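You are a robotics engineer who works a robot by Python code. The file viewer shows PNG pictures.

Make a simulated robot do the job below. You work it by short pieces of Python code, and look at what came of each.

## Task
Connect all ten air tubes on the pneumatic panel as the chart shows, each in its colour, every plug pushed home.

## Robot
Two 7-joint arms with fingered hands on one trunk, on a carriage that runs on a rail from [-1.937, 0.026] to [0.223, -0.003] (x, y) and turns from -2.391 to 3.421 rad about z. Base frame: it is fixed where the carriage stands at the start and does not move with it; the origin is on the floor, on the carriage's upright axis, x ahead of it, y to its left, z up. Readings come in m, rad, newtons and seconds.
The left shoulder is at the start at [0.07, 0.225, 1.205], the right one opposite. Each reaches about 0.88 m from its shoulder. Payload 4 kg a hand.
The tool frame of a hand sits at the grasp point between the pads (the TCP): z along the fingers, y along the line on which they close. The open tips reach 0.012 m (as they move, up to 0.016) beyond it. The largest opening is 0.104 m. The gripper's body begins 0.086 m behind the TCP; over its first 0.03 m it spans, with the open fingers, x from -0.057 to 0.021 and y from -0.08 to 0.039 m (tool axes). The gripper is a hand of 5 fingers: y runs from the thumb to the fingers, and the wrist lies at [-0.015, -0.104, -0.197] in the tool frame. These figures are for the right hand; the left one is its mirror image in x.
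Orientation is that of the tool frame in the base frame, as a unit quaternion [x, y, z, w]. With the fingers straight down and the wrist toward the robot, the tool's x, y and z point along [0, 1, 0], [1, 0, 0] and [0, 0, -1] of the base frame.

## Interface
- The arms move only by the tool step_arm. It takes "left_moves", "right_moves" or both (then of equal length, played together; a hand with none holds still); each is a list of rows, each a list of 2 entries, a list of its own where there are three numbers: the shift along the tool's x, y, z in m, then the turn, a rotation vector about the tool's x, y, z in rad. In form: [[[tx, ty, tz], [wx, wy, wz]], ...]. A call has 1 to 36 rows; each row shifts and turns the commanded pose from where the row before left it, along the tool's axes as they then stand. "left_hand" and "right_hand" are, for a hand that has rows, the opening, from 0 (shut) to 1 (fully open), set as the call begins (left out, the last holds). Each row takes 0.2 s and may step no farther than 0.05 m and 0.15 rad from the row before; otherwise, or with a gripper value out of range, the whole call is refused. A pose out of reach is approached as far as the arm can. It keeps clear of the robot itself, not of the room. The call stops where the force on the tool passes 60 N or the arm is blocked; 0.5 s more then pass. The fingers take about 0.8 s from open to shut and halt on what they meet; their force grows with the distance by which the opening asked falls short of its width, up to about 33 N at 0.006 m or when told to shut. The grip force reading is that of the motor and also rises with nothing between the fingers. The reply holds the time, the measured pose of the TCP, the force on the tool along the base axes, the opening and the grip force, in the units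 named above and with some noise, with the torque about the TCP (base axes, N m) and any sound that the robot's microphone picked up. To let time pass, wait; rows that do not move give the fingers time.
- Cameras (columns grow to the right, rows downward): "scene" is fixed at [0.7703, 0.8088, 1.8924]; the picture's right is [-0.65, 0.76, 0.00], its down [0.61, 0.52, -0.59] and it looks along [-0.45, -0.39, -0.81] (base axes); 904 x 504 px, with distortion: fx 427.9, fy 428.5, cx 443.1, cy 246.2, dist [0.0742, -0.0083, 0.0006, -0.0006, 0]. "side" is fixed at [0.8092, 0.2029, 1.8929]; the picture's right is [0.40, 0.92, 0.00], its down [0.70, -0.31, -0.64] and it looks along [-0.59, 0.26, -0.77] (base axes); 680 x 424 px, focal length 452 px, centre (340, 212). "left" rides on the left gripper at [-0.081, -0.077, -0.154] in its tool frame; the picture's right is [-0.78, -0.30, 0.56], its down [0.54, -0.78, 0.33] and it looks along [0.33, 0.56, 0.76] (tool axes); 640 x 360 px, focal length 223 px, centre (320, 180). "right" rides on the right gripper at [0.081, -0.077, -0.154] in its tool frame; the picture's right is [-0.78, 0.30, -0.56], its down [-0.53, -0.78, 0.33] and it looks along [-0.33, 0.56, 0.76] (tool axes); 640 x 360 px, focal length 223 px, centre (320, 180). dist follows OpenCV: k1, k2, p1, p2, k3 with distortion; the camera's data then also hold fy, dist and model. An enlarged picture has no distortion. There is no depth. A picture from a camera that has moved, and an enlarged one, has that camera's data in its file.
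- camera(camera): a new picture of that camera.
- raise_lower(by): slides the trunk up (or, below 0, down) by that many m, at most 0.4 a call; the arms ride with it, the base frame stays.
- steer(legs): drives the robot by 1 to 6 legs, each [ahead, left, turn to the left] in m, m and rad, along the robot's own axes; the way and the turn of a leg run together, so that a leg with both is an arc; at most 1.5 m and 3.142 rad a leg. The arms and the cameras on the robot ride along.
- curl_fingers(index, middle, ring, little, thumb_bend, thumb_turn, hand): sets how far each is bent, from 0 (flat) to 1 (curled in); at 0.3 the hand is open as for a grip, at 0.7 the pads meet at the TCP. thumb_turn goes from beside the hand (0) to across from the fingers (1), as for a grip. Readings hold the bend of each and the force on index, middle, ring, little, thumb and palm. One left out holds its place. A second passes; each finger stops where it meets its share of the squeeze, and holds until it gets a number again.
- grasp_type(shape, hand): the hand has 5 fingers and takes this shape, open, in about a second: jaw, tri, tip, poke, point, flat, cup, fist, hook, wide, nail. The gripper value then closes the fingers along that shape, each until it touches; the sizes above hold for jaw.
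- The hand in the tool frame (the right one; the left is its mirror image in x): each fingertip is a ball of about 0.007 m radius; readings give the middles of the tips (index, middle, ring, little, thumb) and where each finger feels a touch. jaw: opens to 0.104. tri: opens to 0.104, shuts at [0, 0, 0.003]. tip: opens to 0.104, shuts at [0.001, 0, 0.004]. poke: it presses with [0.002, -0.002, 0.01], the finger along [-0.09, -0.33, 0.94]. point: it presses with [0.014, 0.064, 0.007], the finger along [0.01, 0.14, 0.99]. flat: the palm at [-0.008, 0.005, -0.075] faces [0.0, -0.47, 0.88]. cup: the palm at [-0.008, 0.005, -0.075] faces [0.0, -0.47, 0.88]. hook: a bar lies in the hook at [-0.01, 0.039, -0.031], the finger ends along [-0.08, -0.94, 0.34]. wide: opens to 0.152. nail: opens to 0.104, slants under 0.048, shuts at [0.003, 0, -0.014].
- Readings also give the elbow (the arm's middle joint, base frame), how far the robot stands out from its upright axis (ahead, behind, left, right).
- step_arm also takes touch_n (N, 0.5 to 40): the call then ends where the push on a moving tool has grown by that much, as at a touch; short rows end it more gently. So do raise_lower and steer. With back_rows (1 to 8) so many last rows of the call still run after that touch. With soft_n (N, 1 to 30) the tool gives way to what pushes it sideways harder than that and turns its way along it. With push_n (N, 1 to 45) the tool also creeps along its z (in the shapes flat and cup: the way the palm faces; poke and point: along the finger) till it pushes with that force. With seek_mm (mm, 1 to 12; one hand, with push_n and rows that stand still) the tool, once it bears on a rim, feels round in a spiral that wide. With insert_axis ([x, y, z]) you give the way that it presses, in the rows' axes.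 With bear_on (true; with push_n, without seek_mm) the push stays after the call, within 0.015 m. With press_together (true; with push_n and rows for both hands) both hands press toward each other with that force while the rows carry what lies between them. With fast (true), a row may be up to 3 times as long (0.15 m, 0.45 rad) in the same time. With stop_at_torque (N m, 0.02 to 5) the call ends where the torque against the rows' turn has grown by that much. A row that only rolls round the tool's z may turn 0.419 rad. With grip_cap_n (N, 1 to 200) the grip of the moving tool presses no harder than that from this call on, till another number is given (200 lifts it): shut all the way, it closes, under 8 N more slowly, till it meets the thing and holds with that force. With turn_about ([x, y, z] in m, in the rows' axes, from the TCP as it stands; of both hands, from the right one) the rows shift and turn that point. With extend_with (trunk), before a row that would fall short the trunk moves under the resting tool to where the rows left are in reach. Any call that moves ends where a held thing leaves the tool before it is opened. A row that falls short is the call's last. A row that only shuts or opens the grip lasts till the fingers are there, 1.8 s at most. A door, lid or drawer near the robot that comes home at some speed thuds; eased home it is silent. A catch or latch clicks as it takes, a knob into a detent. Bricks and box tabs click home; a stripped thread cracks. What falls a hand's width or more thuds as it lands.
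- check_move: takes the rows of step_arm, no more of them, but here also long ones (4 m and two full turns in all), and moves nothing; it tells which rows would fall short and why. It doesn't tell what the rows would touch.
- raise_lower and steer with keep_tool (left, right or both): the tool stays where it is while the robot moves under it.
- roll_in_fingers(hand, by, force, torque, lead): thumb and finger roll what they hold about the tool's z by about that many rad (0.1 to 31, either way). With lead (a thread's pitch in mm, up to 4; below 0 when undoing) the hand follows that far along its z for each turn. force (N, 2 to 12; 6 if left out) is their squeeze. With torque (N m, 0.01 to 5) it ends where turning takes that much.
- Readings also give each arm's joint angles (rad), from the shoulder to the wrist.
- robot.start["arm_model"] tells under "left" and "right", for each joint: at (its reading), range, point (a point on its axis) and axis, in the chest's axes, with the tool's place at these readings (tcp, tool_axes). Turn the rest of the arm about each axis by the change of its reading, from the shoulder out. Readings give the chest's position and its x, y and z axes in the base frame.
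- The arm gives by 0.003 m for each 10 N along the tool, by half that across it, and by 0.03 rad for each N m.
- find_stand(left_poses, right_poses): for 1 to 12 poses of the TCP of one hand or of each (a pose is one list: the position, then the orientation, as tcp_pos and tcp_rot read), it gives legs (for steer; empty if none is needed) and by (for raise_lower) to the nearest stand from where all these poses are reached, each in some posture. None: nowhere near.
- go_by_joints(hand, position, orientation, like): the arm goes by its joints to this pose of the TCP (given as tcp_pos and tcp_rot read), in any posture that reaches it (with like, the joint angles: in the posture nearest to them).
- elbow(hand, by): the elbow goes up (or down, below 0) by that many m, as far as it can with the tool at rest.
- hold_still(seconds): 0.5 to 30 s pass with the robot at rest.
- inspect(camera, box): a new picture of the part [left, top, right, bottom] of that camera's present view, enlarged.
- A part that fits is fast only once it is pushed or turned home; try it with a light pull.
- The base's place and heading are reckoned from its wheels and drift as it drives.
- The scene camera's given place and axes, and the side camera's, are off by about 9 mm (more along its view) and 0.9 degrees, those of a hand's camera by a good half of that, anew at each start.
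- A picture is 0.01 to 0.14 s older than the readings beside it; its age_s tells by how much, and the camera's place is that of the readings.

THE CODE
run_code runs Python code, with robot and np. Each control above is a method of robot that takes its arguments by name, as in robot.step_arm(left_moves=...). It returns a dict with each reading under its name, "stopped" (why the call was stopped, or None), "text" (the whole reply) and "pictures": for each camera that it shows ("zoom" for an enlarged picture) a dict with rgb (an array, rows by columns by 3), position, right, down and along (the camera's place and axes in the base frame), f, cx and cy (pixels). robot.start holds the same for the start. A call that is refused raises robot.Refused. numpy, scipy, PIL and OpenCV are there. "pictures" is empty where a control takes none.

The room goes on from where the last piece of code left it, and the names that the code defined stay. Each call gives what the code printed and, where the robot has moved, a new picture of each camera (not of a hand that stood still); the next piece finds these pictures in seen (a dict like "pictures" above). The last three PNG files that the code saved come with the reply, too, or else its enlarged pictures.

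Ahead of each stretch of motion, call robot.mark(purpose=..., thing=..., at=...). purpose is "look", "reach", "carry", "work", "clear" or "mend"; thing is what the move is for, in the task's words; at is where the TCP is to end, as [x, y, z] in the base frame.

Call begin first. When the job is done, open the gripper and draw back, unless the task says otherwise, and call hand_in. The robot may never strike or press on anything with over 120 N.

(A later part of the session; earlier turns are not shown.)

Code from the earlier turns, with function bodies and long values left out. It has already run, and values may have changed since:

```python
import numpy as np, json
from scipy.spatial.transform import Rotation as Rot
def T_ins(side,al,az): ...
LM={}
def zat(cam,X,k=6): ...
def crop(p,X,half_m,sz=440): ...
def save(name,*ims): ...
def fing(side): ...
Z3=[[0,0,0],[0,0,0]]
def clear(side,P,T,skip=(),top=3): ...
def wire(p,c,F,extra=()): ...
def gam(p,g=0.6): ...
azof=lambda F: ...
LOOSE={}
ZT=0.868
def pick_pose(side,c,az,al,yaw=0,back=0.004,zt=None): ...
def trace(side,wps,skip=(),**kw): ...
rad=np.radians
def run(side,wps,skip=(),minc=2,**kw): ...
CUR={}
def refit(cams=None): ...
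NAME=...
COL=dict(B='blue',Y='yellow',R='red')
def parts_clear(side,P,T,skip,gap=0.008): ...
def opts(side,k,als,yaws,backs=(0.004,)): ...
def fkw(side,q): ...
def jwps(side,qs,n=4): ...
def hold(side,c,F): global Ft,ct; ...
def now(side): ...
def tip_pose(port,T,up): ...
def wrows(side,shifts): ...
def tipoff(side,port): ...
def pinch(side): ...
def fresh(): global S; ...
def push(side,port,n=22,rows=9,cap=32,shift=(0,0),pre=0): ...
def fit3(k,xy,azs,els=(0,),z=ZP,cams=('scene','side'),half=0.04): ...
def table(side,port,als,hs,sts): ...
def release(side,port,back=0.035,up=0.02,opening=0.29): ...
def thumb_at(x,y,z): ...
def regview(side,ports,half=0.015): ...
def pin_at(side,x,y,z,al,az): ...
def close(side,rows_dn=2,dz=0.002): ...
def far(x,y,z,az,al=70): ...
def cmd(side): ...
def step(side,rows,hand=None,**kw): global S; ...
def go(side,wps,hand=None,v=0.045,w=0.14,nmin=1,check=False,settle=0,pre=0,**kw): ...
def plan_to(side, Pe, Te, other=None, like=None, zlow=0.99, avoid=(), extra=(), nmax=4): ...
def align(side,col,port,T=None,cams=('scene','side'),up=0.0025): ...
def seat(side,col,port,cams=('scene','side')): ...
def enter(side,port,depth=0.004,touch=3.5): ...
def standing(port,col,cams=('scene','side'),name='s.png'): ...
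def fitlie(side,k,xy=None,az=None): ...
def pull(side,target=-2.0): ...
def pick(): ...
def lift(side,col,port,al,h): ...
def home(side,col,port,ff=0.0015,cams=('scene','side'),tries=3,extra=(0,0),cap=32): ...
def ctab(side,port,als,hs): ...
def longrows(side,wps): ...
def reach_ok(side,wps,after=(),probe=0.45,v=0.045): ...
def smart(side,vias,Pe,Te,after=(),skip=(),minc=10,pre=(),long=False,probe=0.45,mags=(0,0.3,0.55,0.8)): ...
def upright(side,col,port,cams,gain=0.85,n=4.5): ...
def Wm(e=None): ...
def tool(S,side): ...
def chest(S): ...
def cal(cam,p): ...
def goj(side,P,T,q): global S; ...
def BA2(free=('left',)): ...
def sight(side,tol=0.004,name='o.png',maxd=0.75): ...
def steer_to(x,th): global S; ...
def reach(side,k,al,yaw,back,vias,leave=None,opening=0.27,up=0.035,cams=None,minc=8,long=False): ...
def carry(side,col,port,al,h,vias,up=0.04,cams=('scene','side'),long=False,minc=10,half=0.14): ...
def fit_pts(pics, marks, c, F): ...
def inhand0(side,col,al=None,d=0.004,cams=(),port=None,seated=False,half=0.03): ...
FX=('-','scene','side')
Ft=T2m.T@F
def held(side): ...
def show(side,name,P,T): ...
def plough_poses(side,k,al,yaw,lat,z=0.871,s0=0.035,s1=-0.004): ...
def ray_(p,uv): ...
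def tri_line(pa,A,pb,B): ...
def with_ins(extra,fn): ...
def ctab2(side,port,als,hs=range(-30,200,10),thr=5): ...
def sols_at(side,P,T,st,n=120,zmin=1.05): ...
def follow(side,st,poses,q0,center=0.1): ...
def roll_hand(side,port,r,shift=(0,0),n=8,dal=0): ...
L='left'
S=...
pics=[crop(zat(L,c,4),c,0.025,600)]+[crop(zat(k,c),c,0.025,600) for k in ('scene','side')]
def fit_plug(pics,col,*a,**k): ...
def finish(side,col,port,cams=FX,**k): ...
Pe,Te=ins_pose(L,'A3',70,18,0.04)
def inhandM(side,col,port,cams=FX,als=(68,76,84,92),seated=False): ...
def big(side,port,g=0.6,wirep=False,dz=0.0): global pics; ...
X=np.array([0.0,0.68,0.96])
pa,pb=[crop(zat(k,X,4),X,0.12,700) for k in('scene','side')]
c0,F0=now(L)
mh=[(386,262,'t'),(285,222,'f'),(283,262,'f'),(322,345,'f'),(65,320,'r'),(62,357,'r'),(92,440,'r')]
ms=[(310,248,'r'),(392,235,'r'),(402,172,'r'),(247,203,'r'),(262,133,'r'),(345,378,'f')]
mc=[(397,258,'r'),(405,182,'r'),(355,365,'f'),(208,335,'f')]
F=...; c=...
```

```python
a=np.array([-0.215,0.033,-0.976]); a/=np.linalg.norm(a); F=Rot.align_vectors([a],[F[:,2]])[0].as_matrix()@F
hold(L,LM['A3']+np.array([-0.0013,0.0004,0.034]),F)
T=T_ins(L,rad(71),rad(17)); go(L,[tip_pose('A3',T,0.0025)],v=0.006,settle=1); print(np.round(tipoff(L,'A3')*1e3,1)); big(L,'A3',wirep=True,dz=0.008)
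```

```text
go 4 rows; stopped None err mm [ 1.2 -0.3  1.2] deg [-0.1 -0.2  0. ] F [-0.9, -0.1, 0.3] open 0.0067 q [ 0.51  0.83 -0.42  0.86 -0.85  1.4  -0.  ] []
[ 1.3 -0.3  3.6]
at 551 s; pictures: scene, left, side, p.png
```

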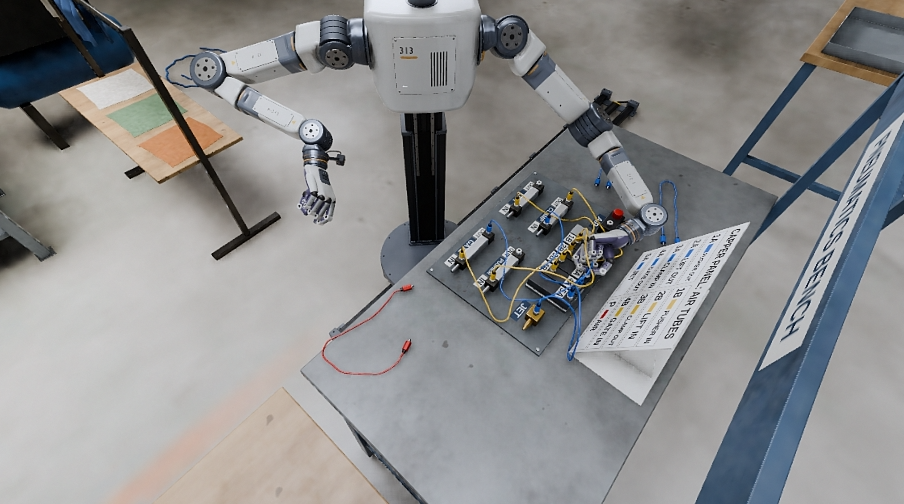

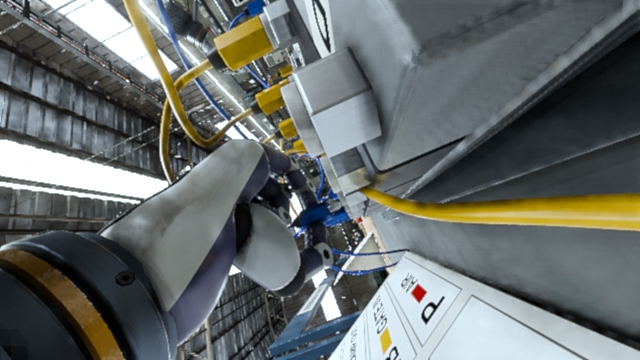

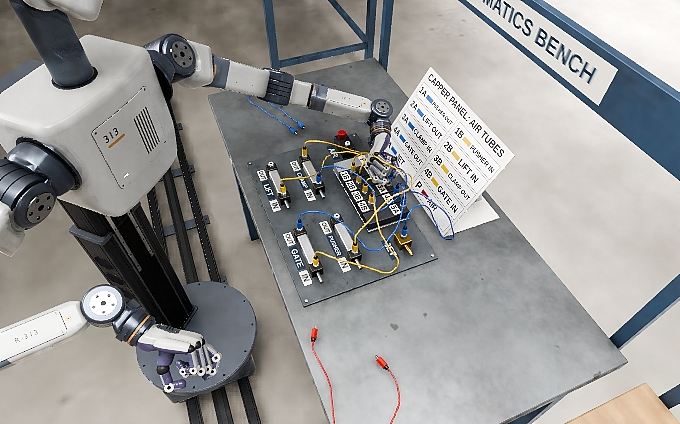

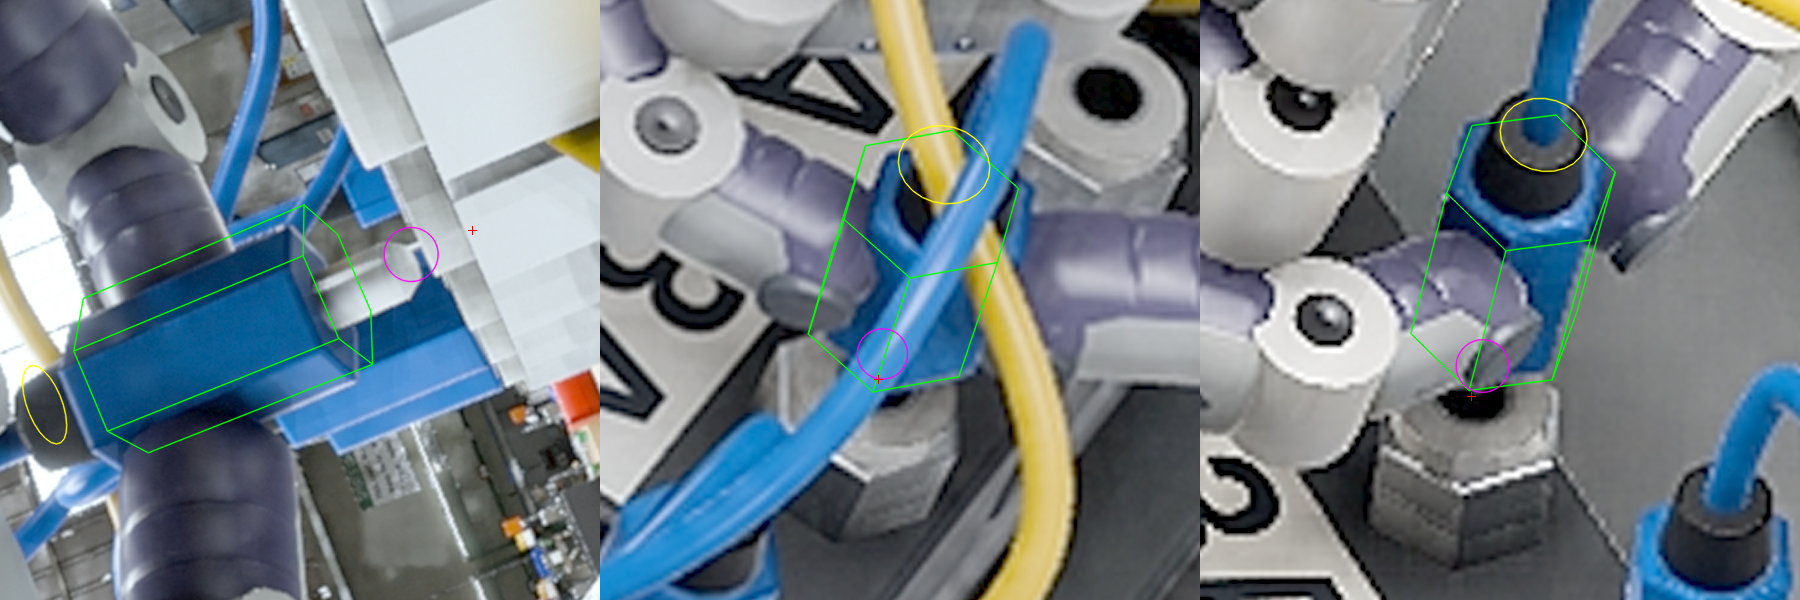

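```python
c,F=now(L); hold(L,c+[-0.0008,0.0002,0.0007],F)
robot.mark(purpose='work',thing='blue plug into port 3A',at=(tool(S,L)[0]-[0,0,0.012]).round(3).tolist())
enter(L,'A3'); big(L,'A3',wirep=True,dz=0.008)
```

```text
enter touch tip [-0.8  1.6 -0.4] F [0.9, -1.6, -0.4] [14.8, 0.0, 0.0, 0.0, 13.4, 0.1]
at 553 s; pictures: scene, left, side, p.png
```

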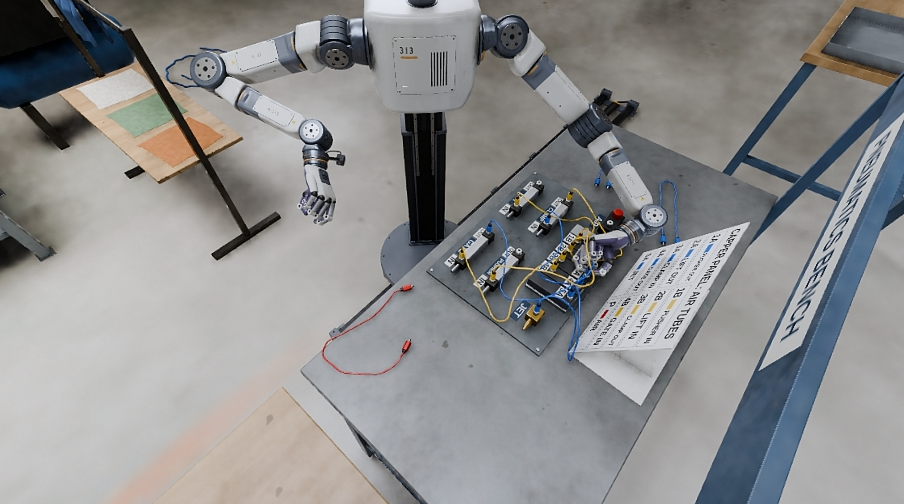

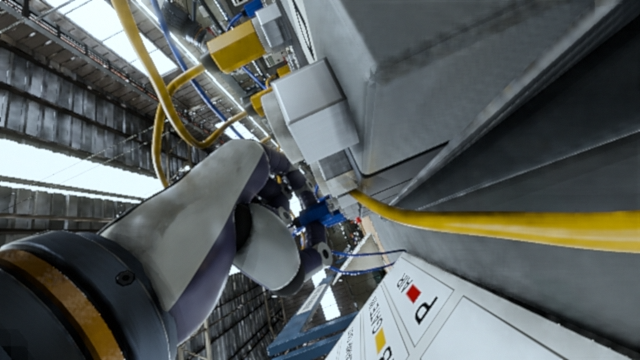

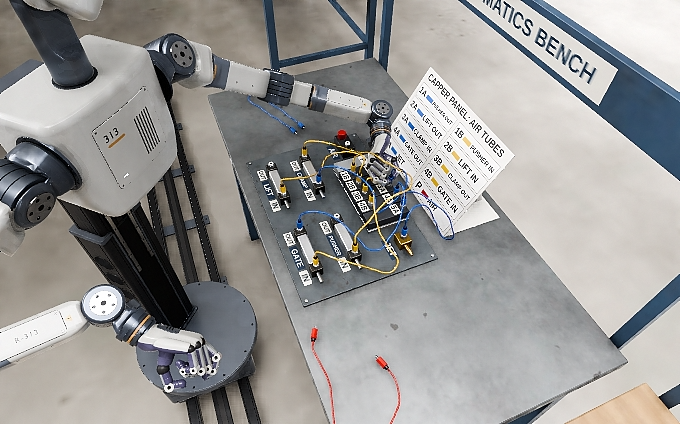

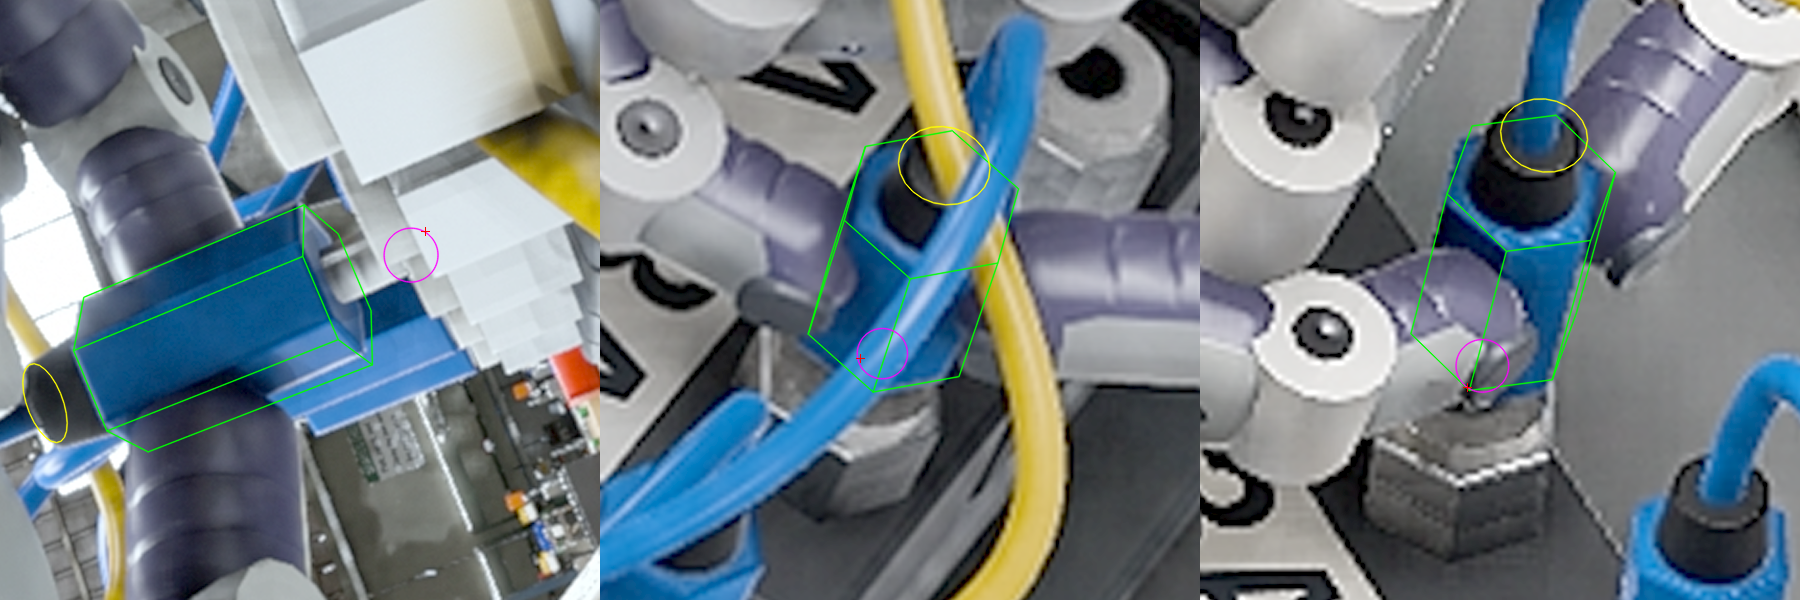

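```python
c,F=now(L); hold(L,c+[0.0004,-0.0004,-0.0004],F)
c,F=upright(L,'B','A3',('side',),gain=0.95,n=5.5); fing(L); big(L,'A3',wirep=True,dz=0.008)
```

```text
upright [-4.2 -0.2  0. ] None [2.8, -0.9, 4.4]
alpha 73 a_y -0.07 ahead 3.8 mm ct [-0.0063  0.0014 -0.0139] axis [-0.05  0.05 -1.  ] {'n': 94, 'good': 45, 'cres': 0.2}
   centre [ 1.8 -0.6 20.3] tip [ 0.7  0.6 -1.7] pinch [ 1.6  1.5 24.2]
{'opening': 0.0055, 'finger_force': 24.3, 'finger forces': [22.9, 0.1, 0.1, 0.0, 20.6, 0.1], 'bend': [0.74, 1.0, 1.0, 1.0, 0.5, 1.0], 'touch': [[-0.0024, 0.0065, -0.0129], None, None, None, [-0.0019, -0.0071, -0.0151]], 'wrist_force': [2.8, -0.9, 4.4], 'wrist_torque': [-0.1, 0.04, 0.02]} tips [-0.0033, 0.0096, -0.0131] [-0.0016, -0.0109, -0.0164] stopped None
at 554 s; pictures: scene, left, side, p.png
```

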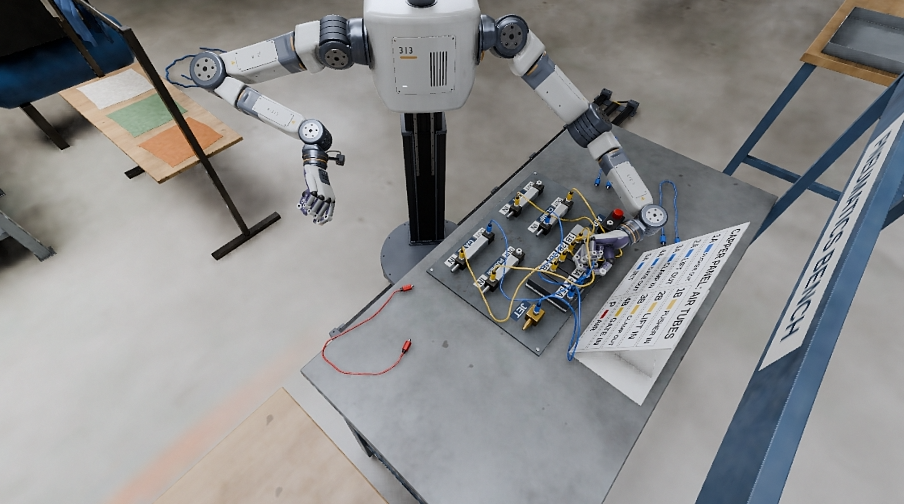

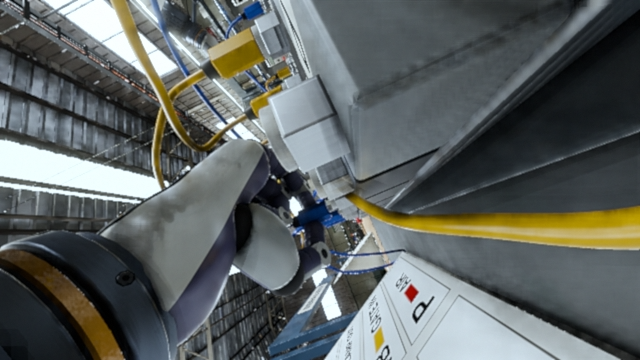

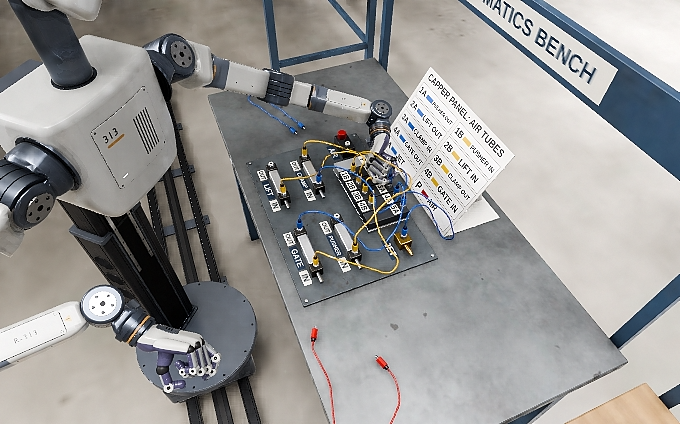

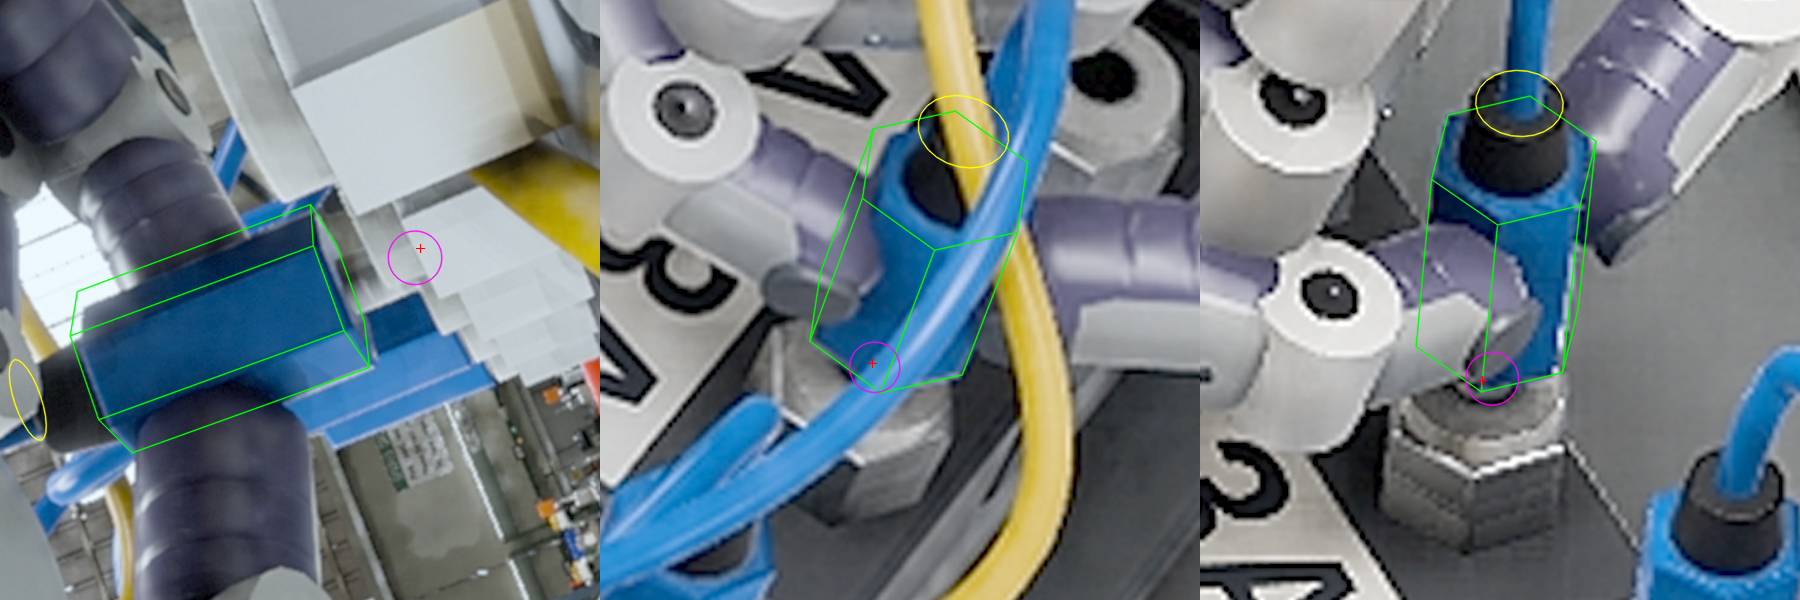

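```python
sn=finish(L,'B','A3',cams=('side',),ff=0.0022,extra=(-0.001,0.0003)); big(L,'A3',wirep=True,dz=0.004)
```

```text
push None [3.5, -3.0, 21.7] [32.9, 0.0, 0.1, 0.0, 29.2, 0.0] 0.0056 pinch off [ 1.5  1.1 16.9] ['heard: snap']
alpha 75 a_y -0.09 ahead 2.7 mm ct [-0.0042  0.0019 -0.0143] axis [-0.08  0.07 -0.99] {'n': 80, 'good': 41, 'cres': 0.4}
   centre [ 1.9 -1.1 14.1] tip [ 0.1  0.5 -7.8] pinch [ 1.5  1.1 16.9]
{'opening': 0.0056, 'finger_force': 32.0, 'finger forces': [32.9, 0.0, 0.1, 0.0, 29.2, 0.0], 'bend': [0.74, 1.0, 1.0, 1.0, 0.5, 1.0], 'touch': [[-0.0025, 0.0073, -0.0132], None, None, None, [0.0002, -0.0064, -0.0166]], 'wrist_force': [3.5, -3.0, 21.7], 'wrist_torque': [-0.29, 0.22, 0.07]} tips [-0.0033, 0.0096, -0.0131] [0.0006, -0.0103, -0.0168] stopped None
pull [ 3.5 -3.  21.7] [ 3.3 -1.5  7.1] [2.5, -2.3, 1.2] k 1615 pinch rose -0.0
[2.8, -1.8, -1.8]
alpha 72 a_y -0.13 ahead 2.3 mm ct [-0.0057  0.0018 -0.0142] axis [-0.06  0.11 -0.99] {'n': 77, 'good': 40, 'cres': 0.5}
   centre [ 2.2 -0.9 14.6] tip [ 0.9  1.6 -7.2] pinch [ 2.8  1.3 17.1]
at 559 s; pictures: scene, left, side, p.png
```

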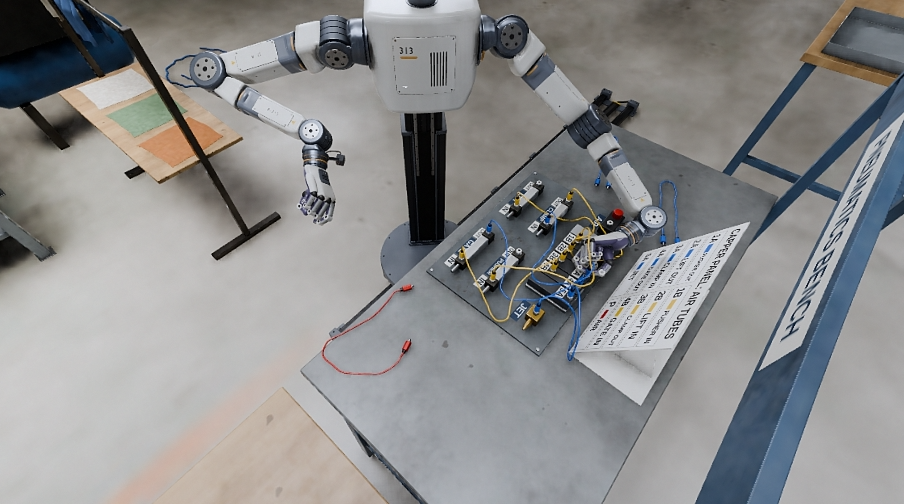

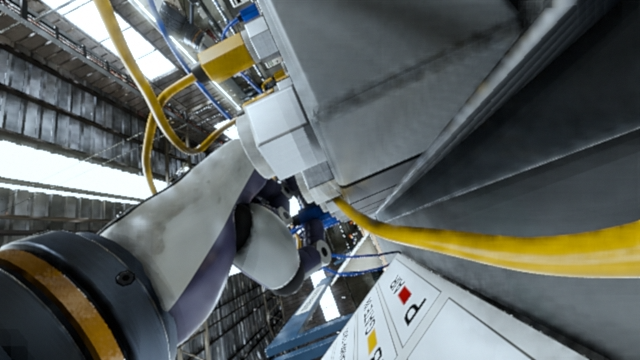

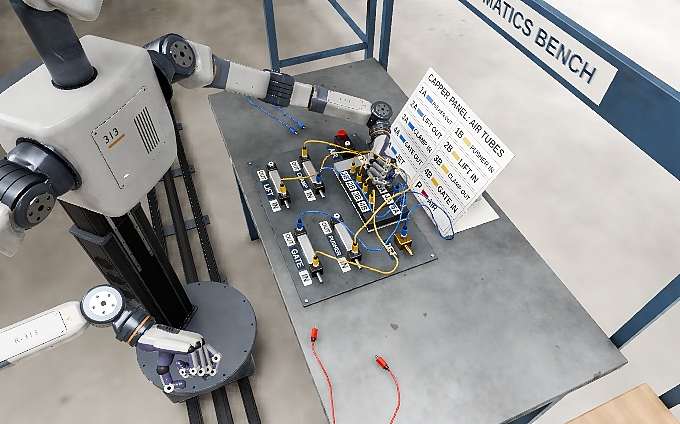

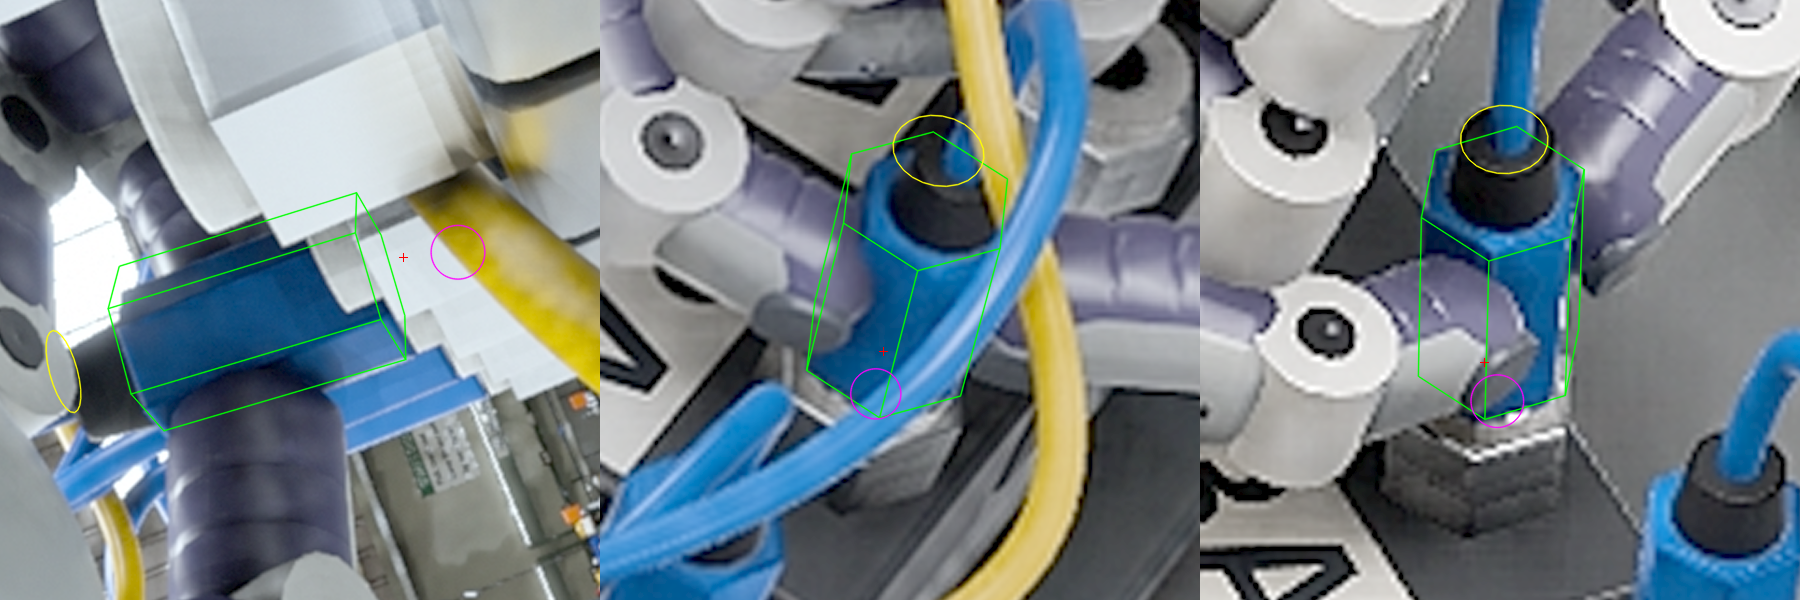

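```python
LOOSE.pop('B3a',None); print(LOOSE['B5a'][0],azof(LOOSE['B5a'][1]),LOOSE['B5b'][0],azof(LOOSE['B5b'][1])); opts(L,'B5b',(62,),(-20,-25,-30))
P,T=tool(S,L); pre=[(P+[-0.018,-0.003,0.012],T),(P+[-0.05,0.008,0.035],T),(P+[-0.10,0.02,0.075],T)]
trace(L,pre,('A3*',),v=0.015)
c,F=LOOSE['B5b']; Pp,Tp=pick_pose(L,c,rad(azof(F)),rad(62),rad(-27),0.004,zt=ZT+0.001); print(clear(L,Pp,Tp,skip=('table',)))
w=smart(L,[((-0.18,0.73,1.06),0.3),((-0.29,0.81,1.01),0.85)],Pp+[0,0,0.035],Tp,after=[(Pp,Tp)],skip=('A3*',),pre=pre,minc=4,probe=0.1)
```

```text
[-0.2786  0.8064  0.867 ] 25.403773051157607 [-0.295   0.8425  0.8674] 23.103925081887244
62 0.004 [(-20, {'thumb/B5a': -3}), (-25, {'thumb/B5a': -1}), (-30, {'thumb/B5a': 1})]
10:idx/B3* 10:idx/B2* 13:idx/B2* 21:idx/B2* 30:idx/B2* 40:idx/B1* 43:wrist/chart 47:wrist/chart 52:wrist/chart 55:wrist/chart
[(69, 'thumb', 'plate'), (73, 'idx', 'chart'), (75, 'thumb', 'chart')]
path: turn 2.90 bulge 0.00 at 0, clearance 12
at 559 s; pictures: scene, side
```

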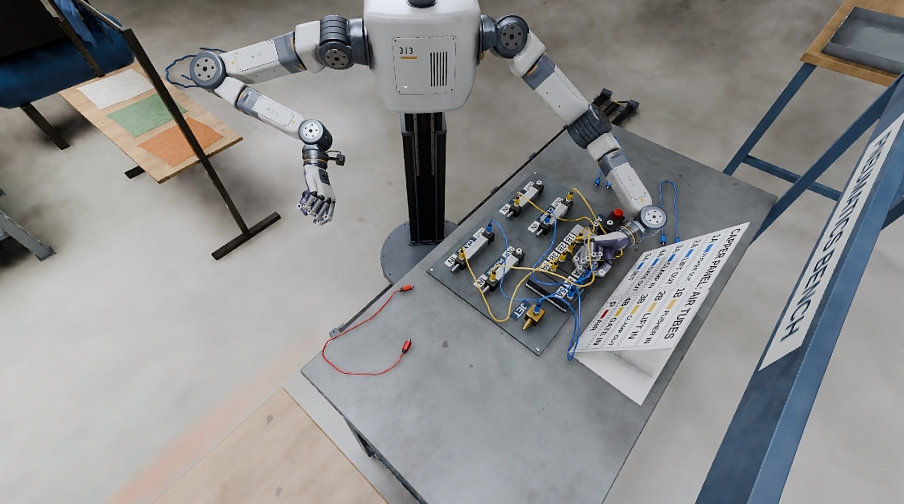

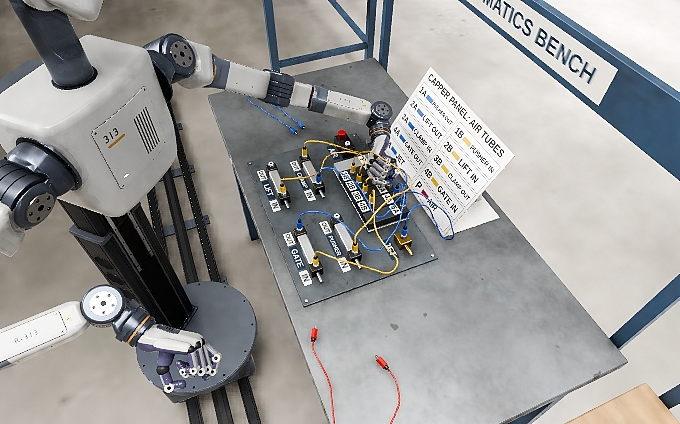

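```python
robot.mark(purpose='clear',thing='plug in port 3A',at=pre[-1][0].round(3).tolist())
go(L,pre,hand=0.24,pre=2,v=0.022); fing(L)
X=np.array([-0.03,0.68,0.98]); pa,pb=[crop(zat(k,X,3.5),X,0.14,700) for k in('scene','side')]; save('t.png',pa,pb)
ims=standing('A3','B')
```

```text
go 9 rows; stopped None err mm [-1.4 -1.6 -0.9] deg [0.1 0.  0.1] F [0.5, 0.7, 1.0] open 0.0254 q [ 0.39  1.05 -0.32  0.92 -0.72  1.54  0.02] []
{'opening': 0.0254, 'finger_force': 0.1, 'finger forces': [0.0, 0.0, 0.0, 0.1, 0.1, 0.0], 'bend': [0.71, 0.93, 0.95, 0.96, 0.5, 1.0], 'touch': None, 'wrist_force': [0.5, 0.7, 1.0], 'wrist_torque': [0.0, 0.02, -0.01]} tips [-0.002, 0.0202, -0.0145] [-0.0024, -0.0199, -0.0152] stopped None
A3 centre [-0.6  0.4 11.9] [ 0.02 -0.02 -1.  ] {'n': 136, 'good': 92, 'cres': 0.5}
at 562 s; pictures: scene, left, side, t.png, s.png
```

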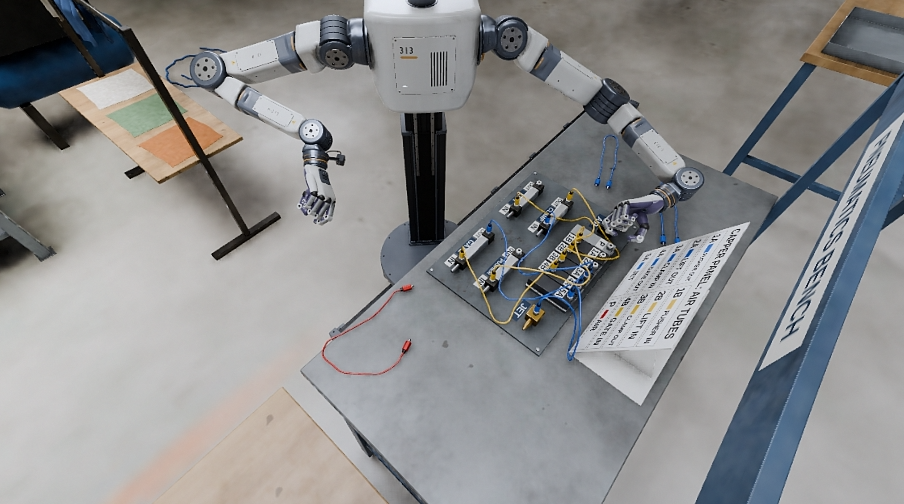

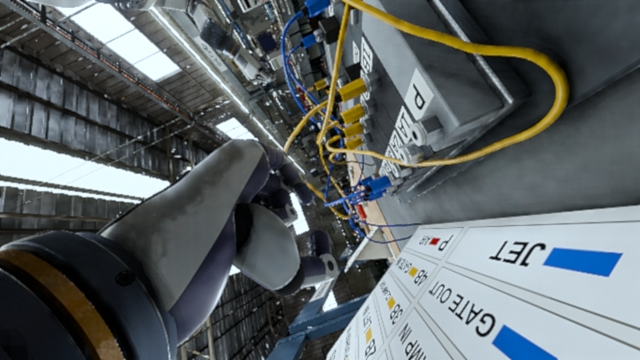

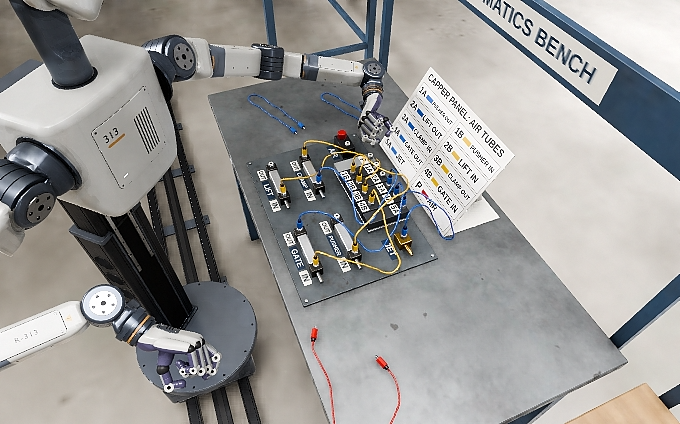

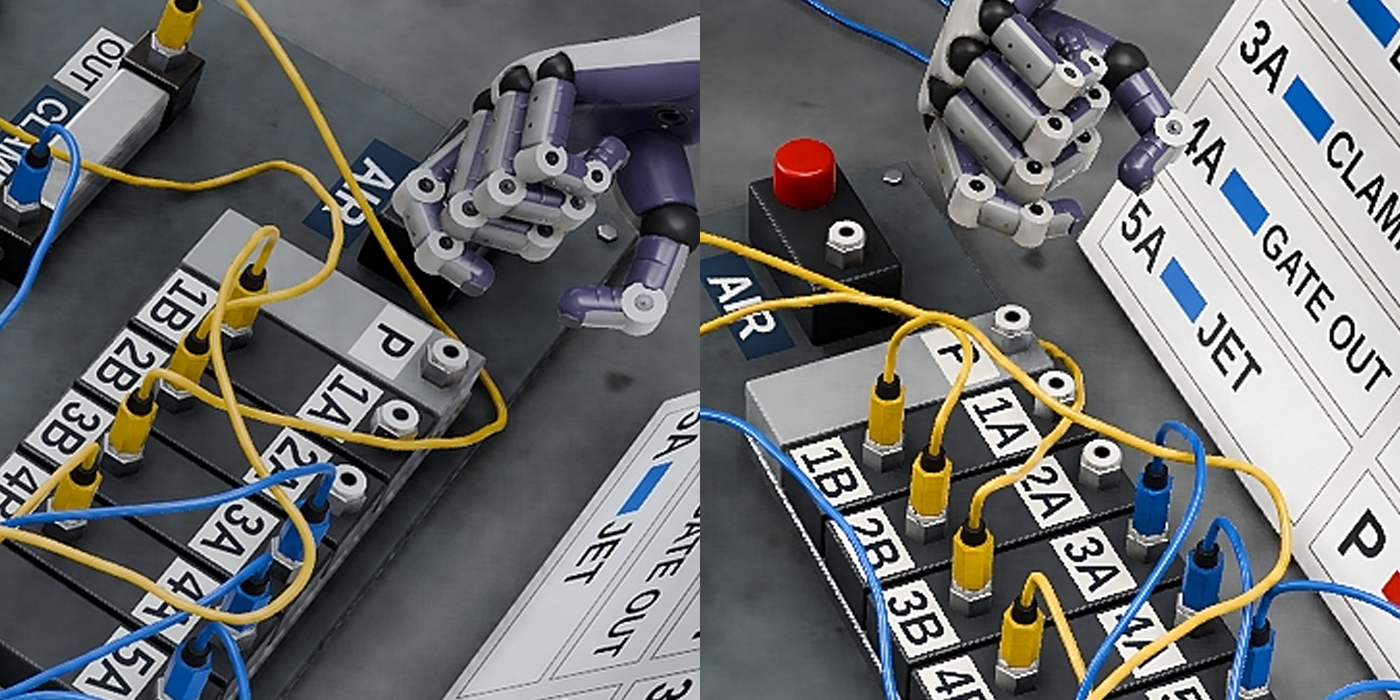

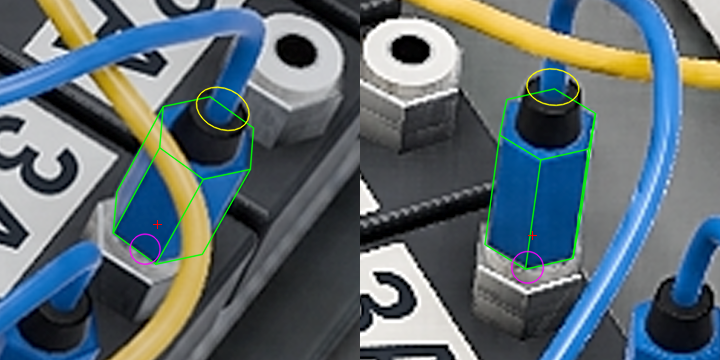

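```python
ok=reach(L,'B5b',62,-27,0.004,[((-0.18,0.73,1.06),0.3),((-0.29,0.81,1.01),0.85)],opening=0.255,cams=('left',)); print(ok,S['left_elbow'])
c,F=LOOSE['B5a']; ims=fit3('B5a',c,[azof(F)],cams=('left',)); save('t.png',*ims)
```

```text
left hand would fall short: row 24 (row 24: the arm is stretched; short by 0.002 m and 0.175 rad; another posture of the arm reaches the last pose; wi
left hand would fall short: row 25, 26, 27, 28, 29 (row 25: joint 7 at its end (1 is at the shoulder); short by 0.025 m and 0.087 rad; another posture
NO PATH
False [-0.3592, 0.476, 1.1566]
B5a [-0.2786  0.8064  0.865 ] az 25 el 0 {'n': 0, 'good': 0}
Traceback (most recent call last):
  File "code278", line 2, in <module>
    c,F=LOOSE['B5a']; ims=fit3('B5a',c,[azof(F)],cams=('left',)); save('t.png',*ims)
                          ~~~~^^^^^^^^^^^^^^^^^^^^^^^^^^^^^^^^^^
  File "code105", line 5, in fit3
    c,F,i=max(res,key=lambda r:r[2]['good']); LOOSE[k]=(c,F); print(k,c,'az',round(azof(F)),'el',round(np.degrees(F[2,2])),i); return [wire(p,c,F) for p in pics]
                                                                                                                                       ~~~~^^^^^^^
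  File "code47", line 15, in wire
    t=c+F[:,2]*0.0195; ppm=p['f']/np.linalg.norm(t-p['position']); cv2.circle(im,I(proj(p,t)-0.5),int(0.0025*ppm*16),(255,0,255),1,cv2.LINE_AA,4)
                                                                   ~~~~~~~~~~^^^^^^^^^^^^^^^^^^^^^^^^^^^^^^^^^^^^^^^^^^^^^^^^^^^^^^^^^^^^^^^^^^^^
cv2.error: OpenCV(4.12.0) /io/opencv/modules/imgproc/src/drawing.cpp:1912: error: (-215:Assertion failed) radius >= 0 && thickness <= MAX_THICKNESS && 0 <= shift && shift <= XY_SHIFT in function 'circle'
at 562 s; pictures: scene, side, 2537_zoom.png
```

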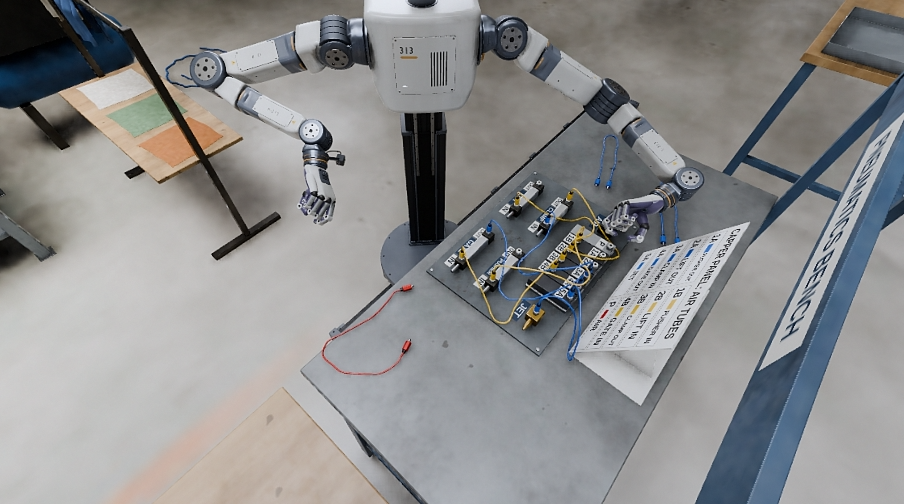

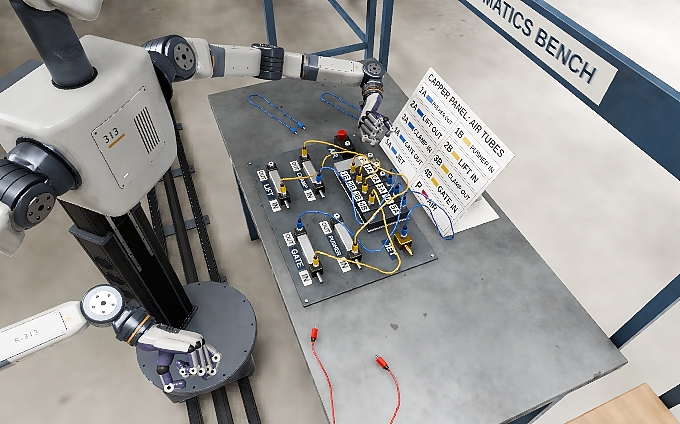

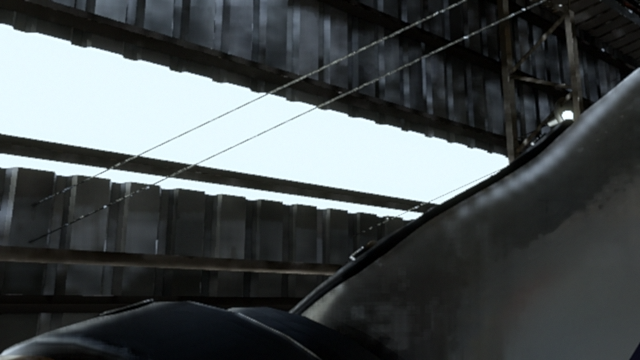

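```python
def reach2(side,k,al,yaw,back,vias,pre=(),skip=(),opening=0.26,up=0.035,probe=0.1,minc=6,cams=None):
    c,F=LOOSE[k]; Pp,Tp=pick_pose(side,c,rad(azof(F)),rad(al),rad(yaw),back,zt=ZT+0.001)
    w=smart(side,vias,Pp+[0,0,up],Tp,after=[(Pp-[0,0,0.003],Tp)],skip=skip,minc=minc,pre=pre,probe=probe)
    if not w: return False
    if pre: robot.mark(purpose='clear',thing='plug in port '+NAME[skip[0][:-1]],at=pre[-1][0].round(3).tolist()); step(side,[Z3]*2,hand=opening)
    robot.mark(purpose='reach',thing=COL[k[0]]+' air tube plug',at=Pp.round(3).tolist())
    go(side,w,hand=opening,settle=1); CUR.clear(); CUR.update(side=side,k=k,al=al,yaw=yaw,back=back)
    if S['stopped']: return False
    refit(cams or (side,)); return True
ok=reach2(L,'B5b',62,-27,0.004,[((-0.18,0.73,1.06),0.3),((-0.29,0.81,1.01),0.85)],opening=0.255); print(ok,S['left_elbow'])
if ok: c,F=LOOSE['B5a']; ims=fit3('B5a',c,[azof(F)],cams=('left',)); save('t.png',*ims)
```

```text
path: turn 2.90 bulge 0.00 at 0, clearance 37
go 23 rows; stopped None err mm [-1.2  1.7 -0.4] deg [-0.  -0.4 -0.3] F [-0.1, -0.2, -0.2] open 0.0262 q [ 0.17  1.26 -0.56  0.78 -0.69  0.53  2.71] []
B5b [-0.2957  0.8426  0.8679] moved [-0.7  0.2  0.4] az 26 el -5 {'n': 55, 'good': 47, 'cres': None}
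True [-0.4111, 0.4602, 1.2026]
B5a [-0.2791  0.8066  0.8677] az 25 el -2 {'n': 76, 'good': 67, 'cres': None}
at 568 s; pictures: scene, left, side, p.png, t.png
```

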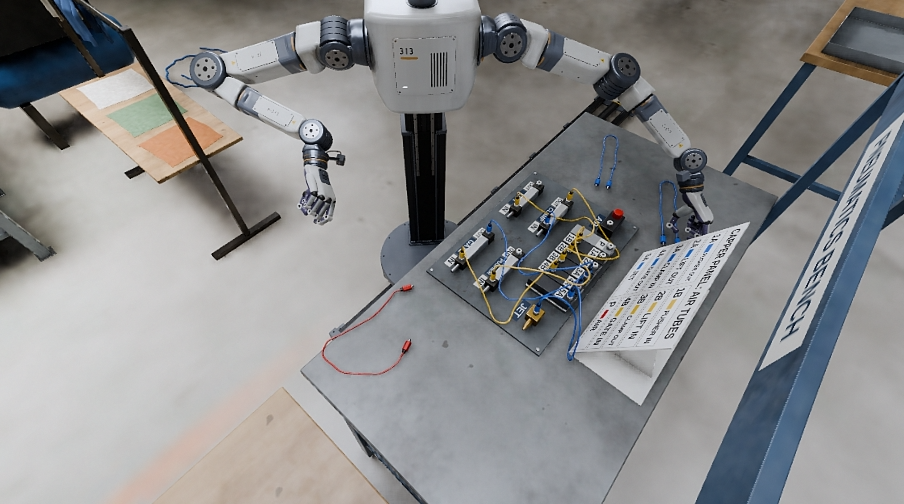

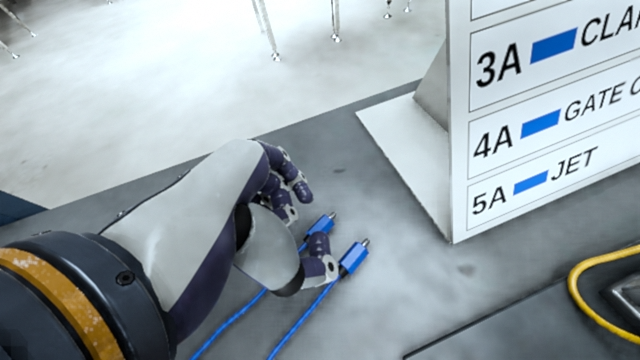

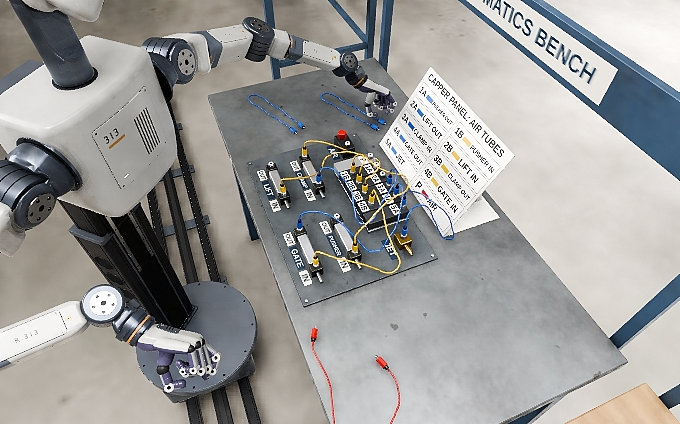

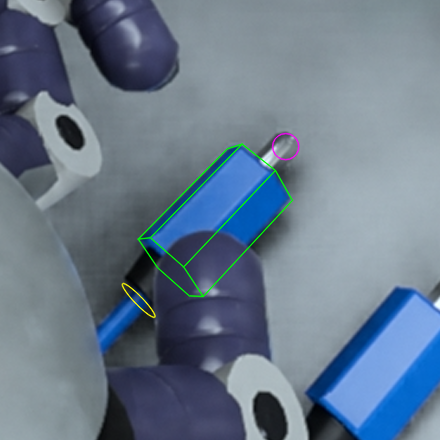

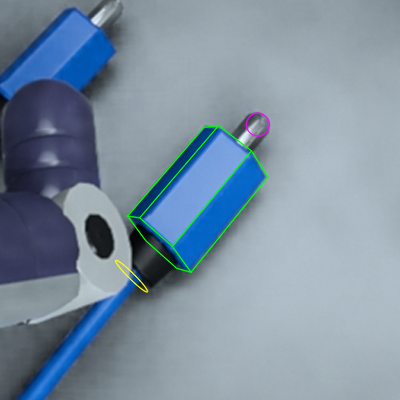

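```python
import time
print({k:(v[0].round(4),round(azof(v[1]))) for k,v in LOOSE.items()})
a=robot.camera(camera='scene')['pictures']['scene']['rgb']; b=robot.camera(camera='side')['pictures']['side']['rgb']; c_=robot.camera(camera='left')['pictures']['left']['rgb']
from PIL import Image
Image.fromarray(a).save('a.png'); Image.fromarray(b).save('b.png'); Image.fromarray(c_).save('c.png')
```

```text
{'B4a': (array([-0.381 ,  0.5343,  0.8661]), 13), 'B4b': (array([-0.3872,  0.5723,  0.8664]), 16), 'B5a': (array([-0.2791,  0.8066,  0.8677]), 25), 'B5b': (array([-0.2957,  0.8426,  0.8679]), 26), 'R1': (array([0.3548, 0.3359, 0.8671]), 152), 'R2': (array([0.481 , 0.4544, 0.8662]), 197)}
at 568 s; pictures: a.png, b.png, c.png
```

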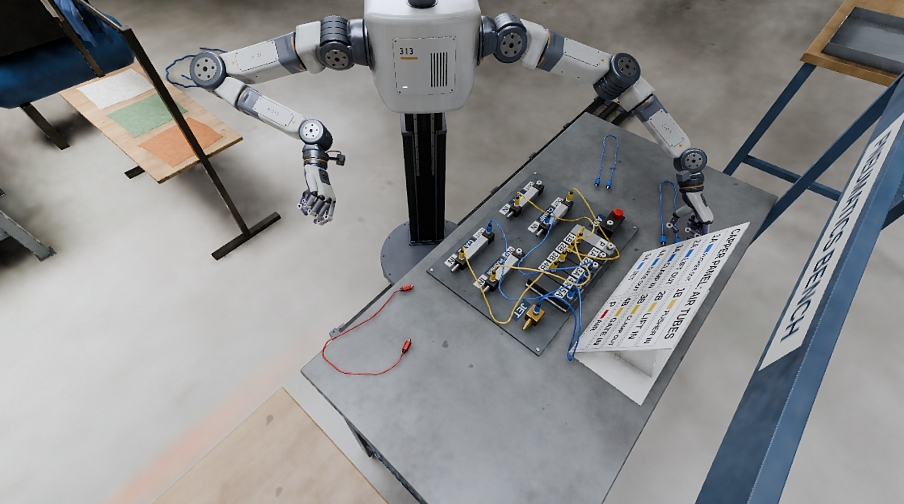

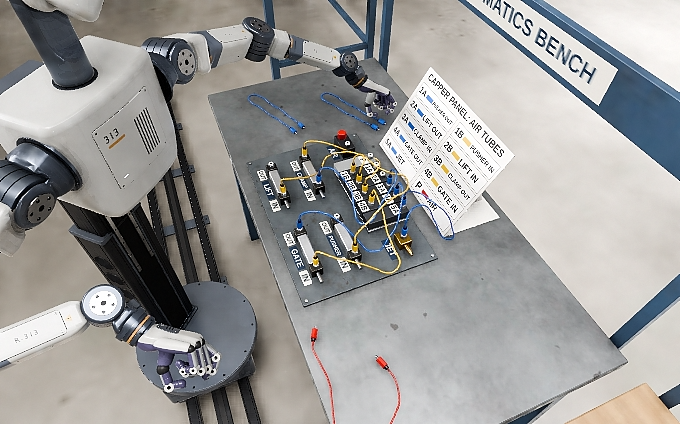

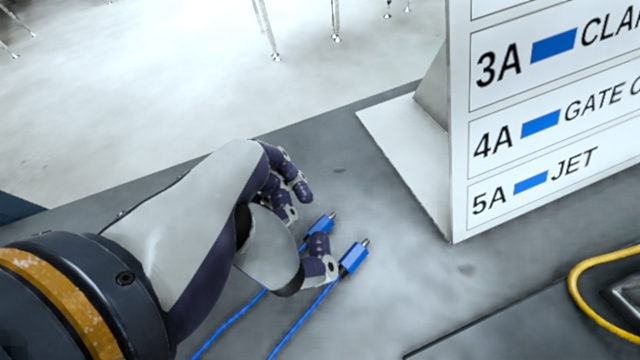

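```python
print(LOOSE['B5b'])
c,F=LOOSE['B5b']; Pp,Tp=pick_pose(L,c,rad(azof(F)),rad(62),rad(-27),0.004)
print(Pp,tool(S,L)[0],parts_clear(L,Pp,Tp,['B5b']),clear(L,Pp,Tp))
```

```text
(array([-0.2957,  0.8426,  0.8679]), array([[-0.4418,  0.0792,  0.8936],
       [ 0.8969,  0.0178,  0.4419],
       [ 0.0191,  0.9967, -0.0789]]))
[-0.2947  0.8413  0.8542] [-0.2954  0.8427  0.8898] {'thumb/B5a': -2} [(1, 'thumb', 'table'), (2, 'idx', 'table'), (2, 'ring', 'table')]
at 568 s; pictures: none, as the robot has not moved
```

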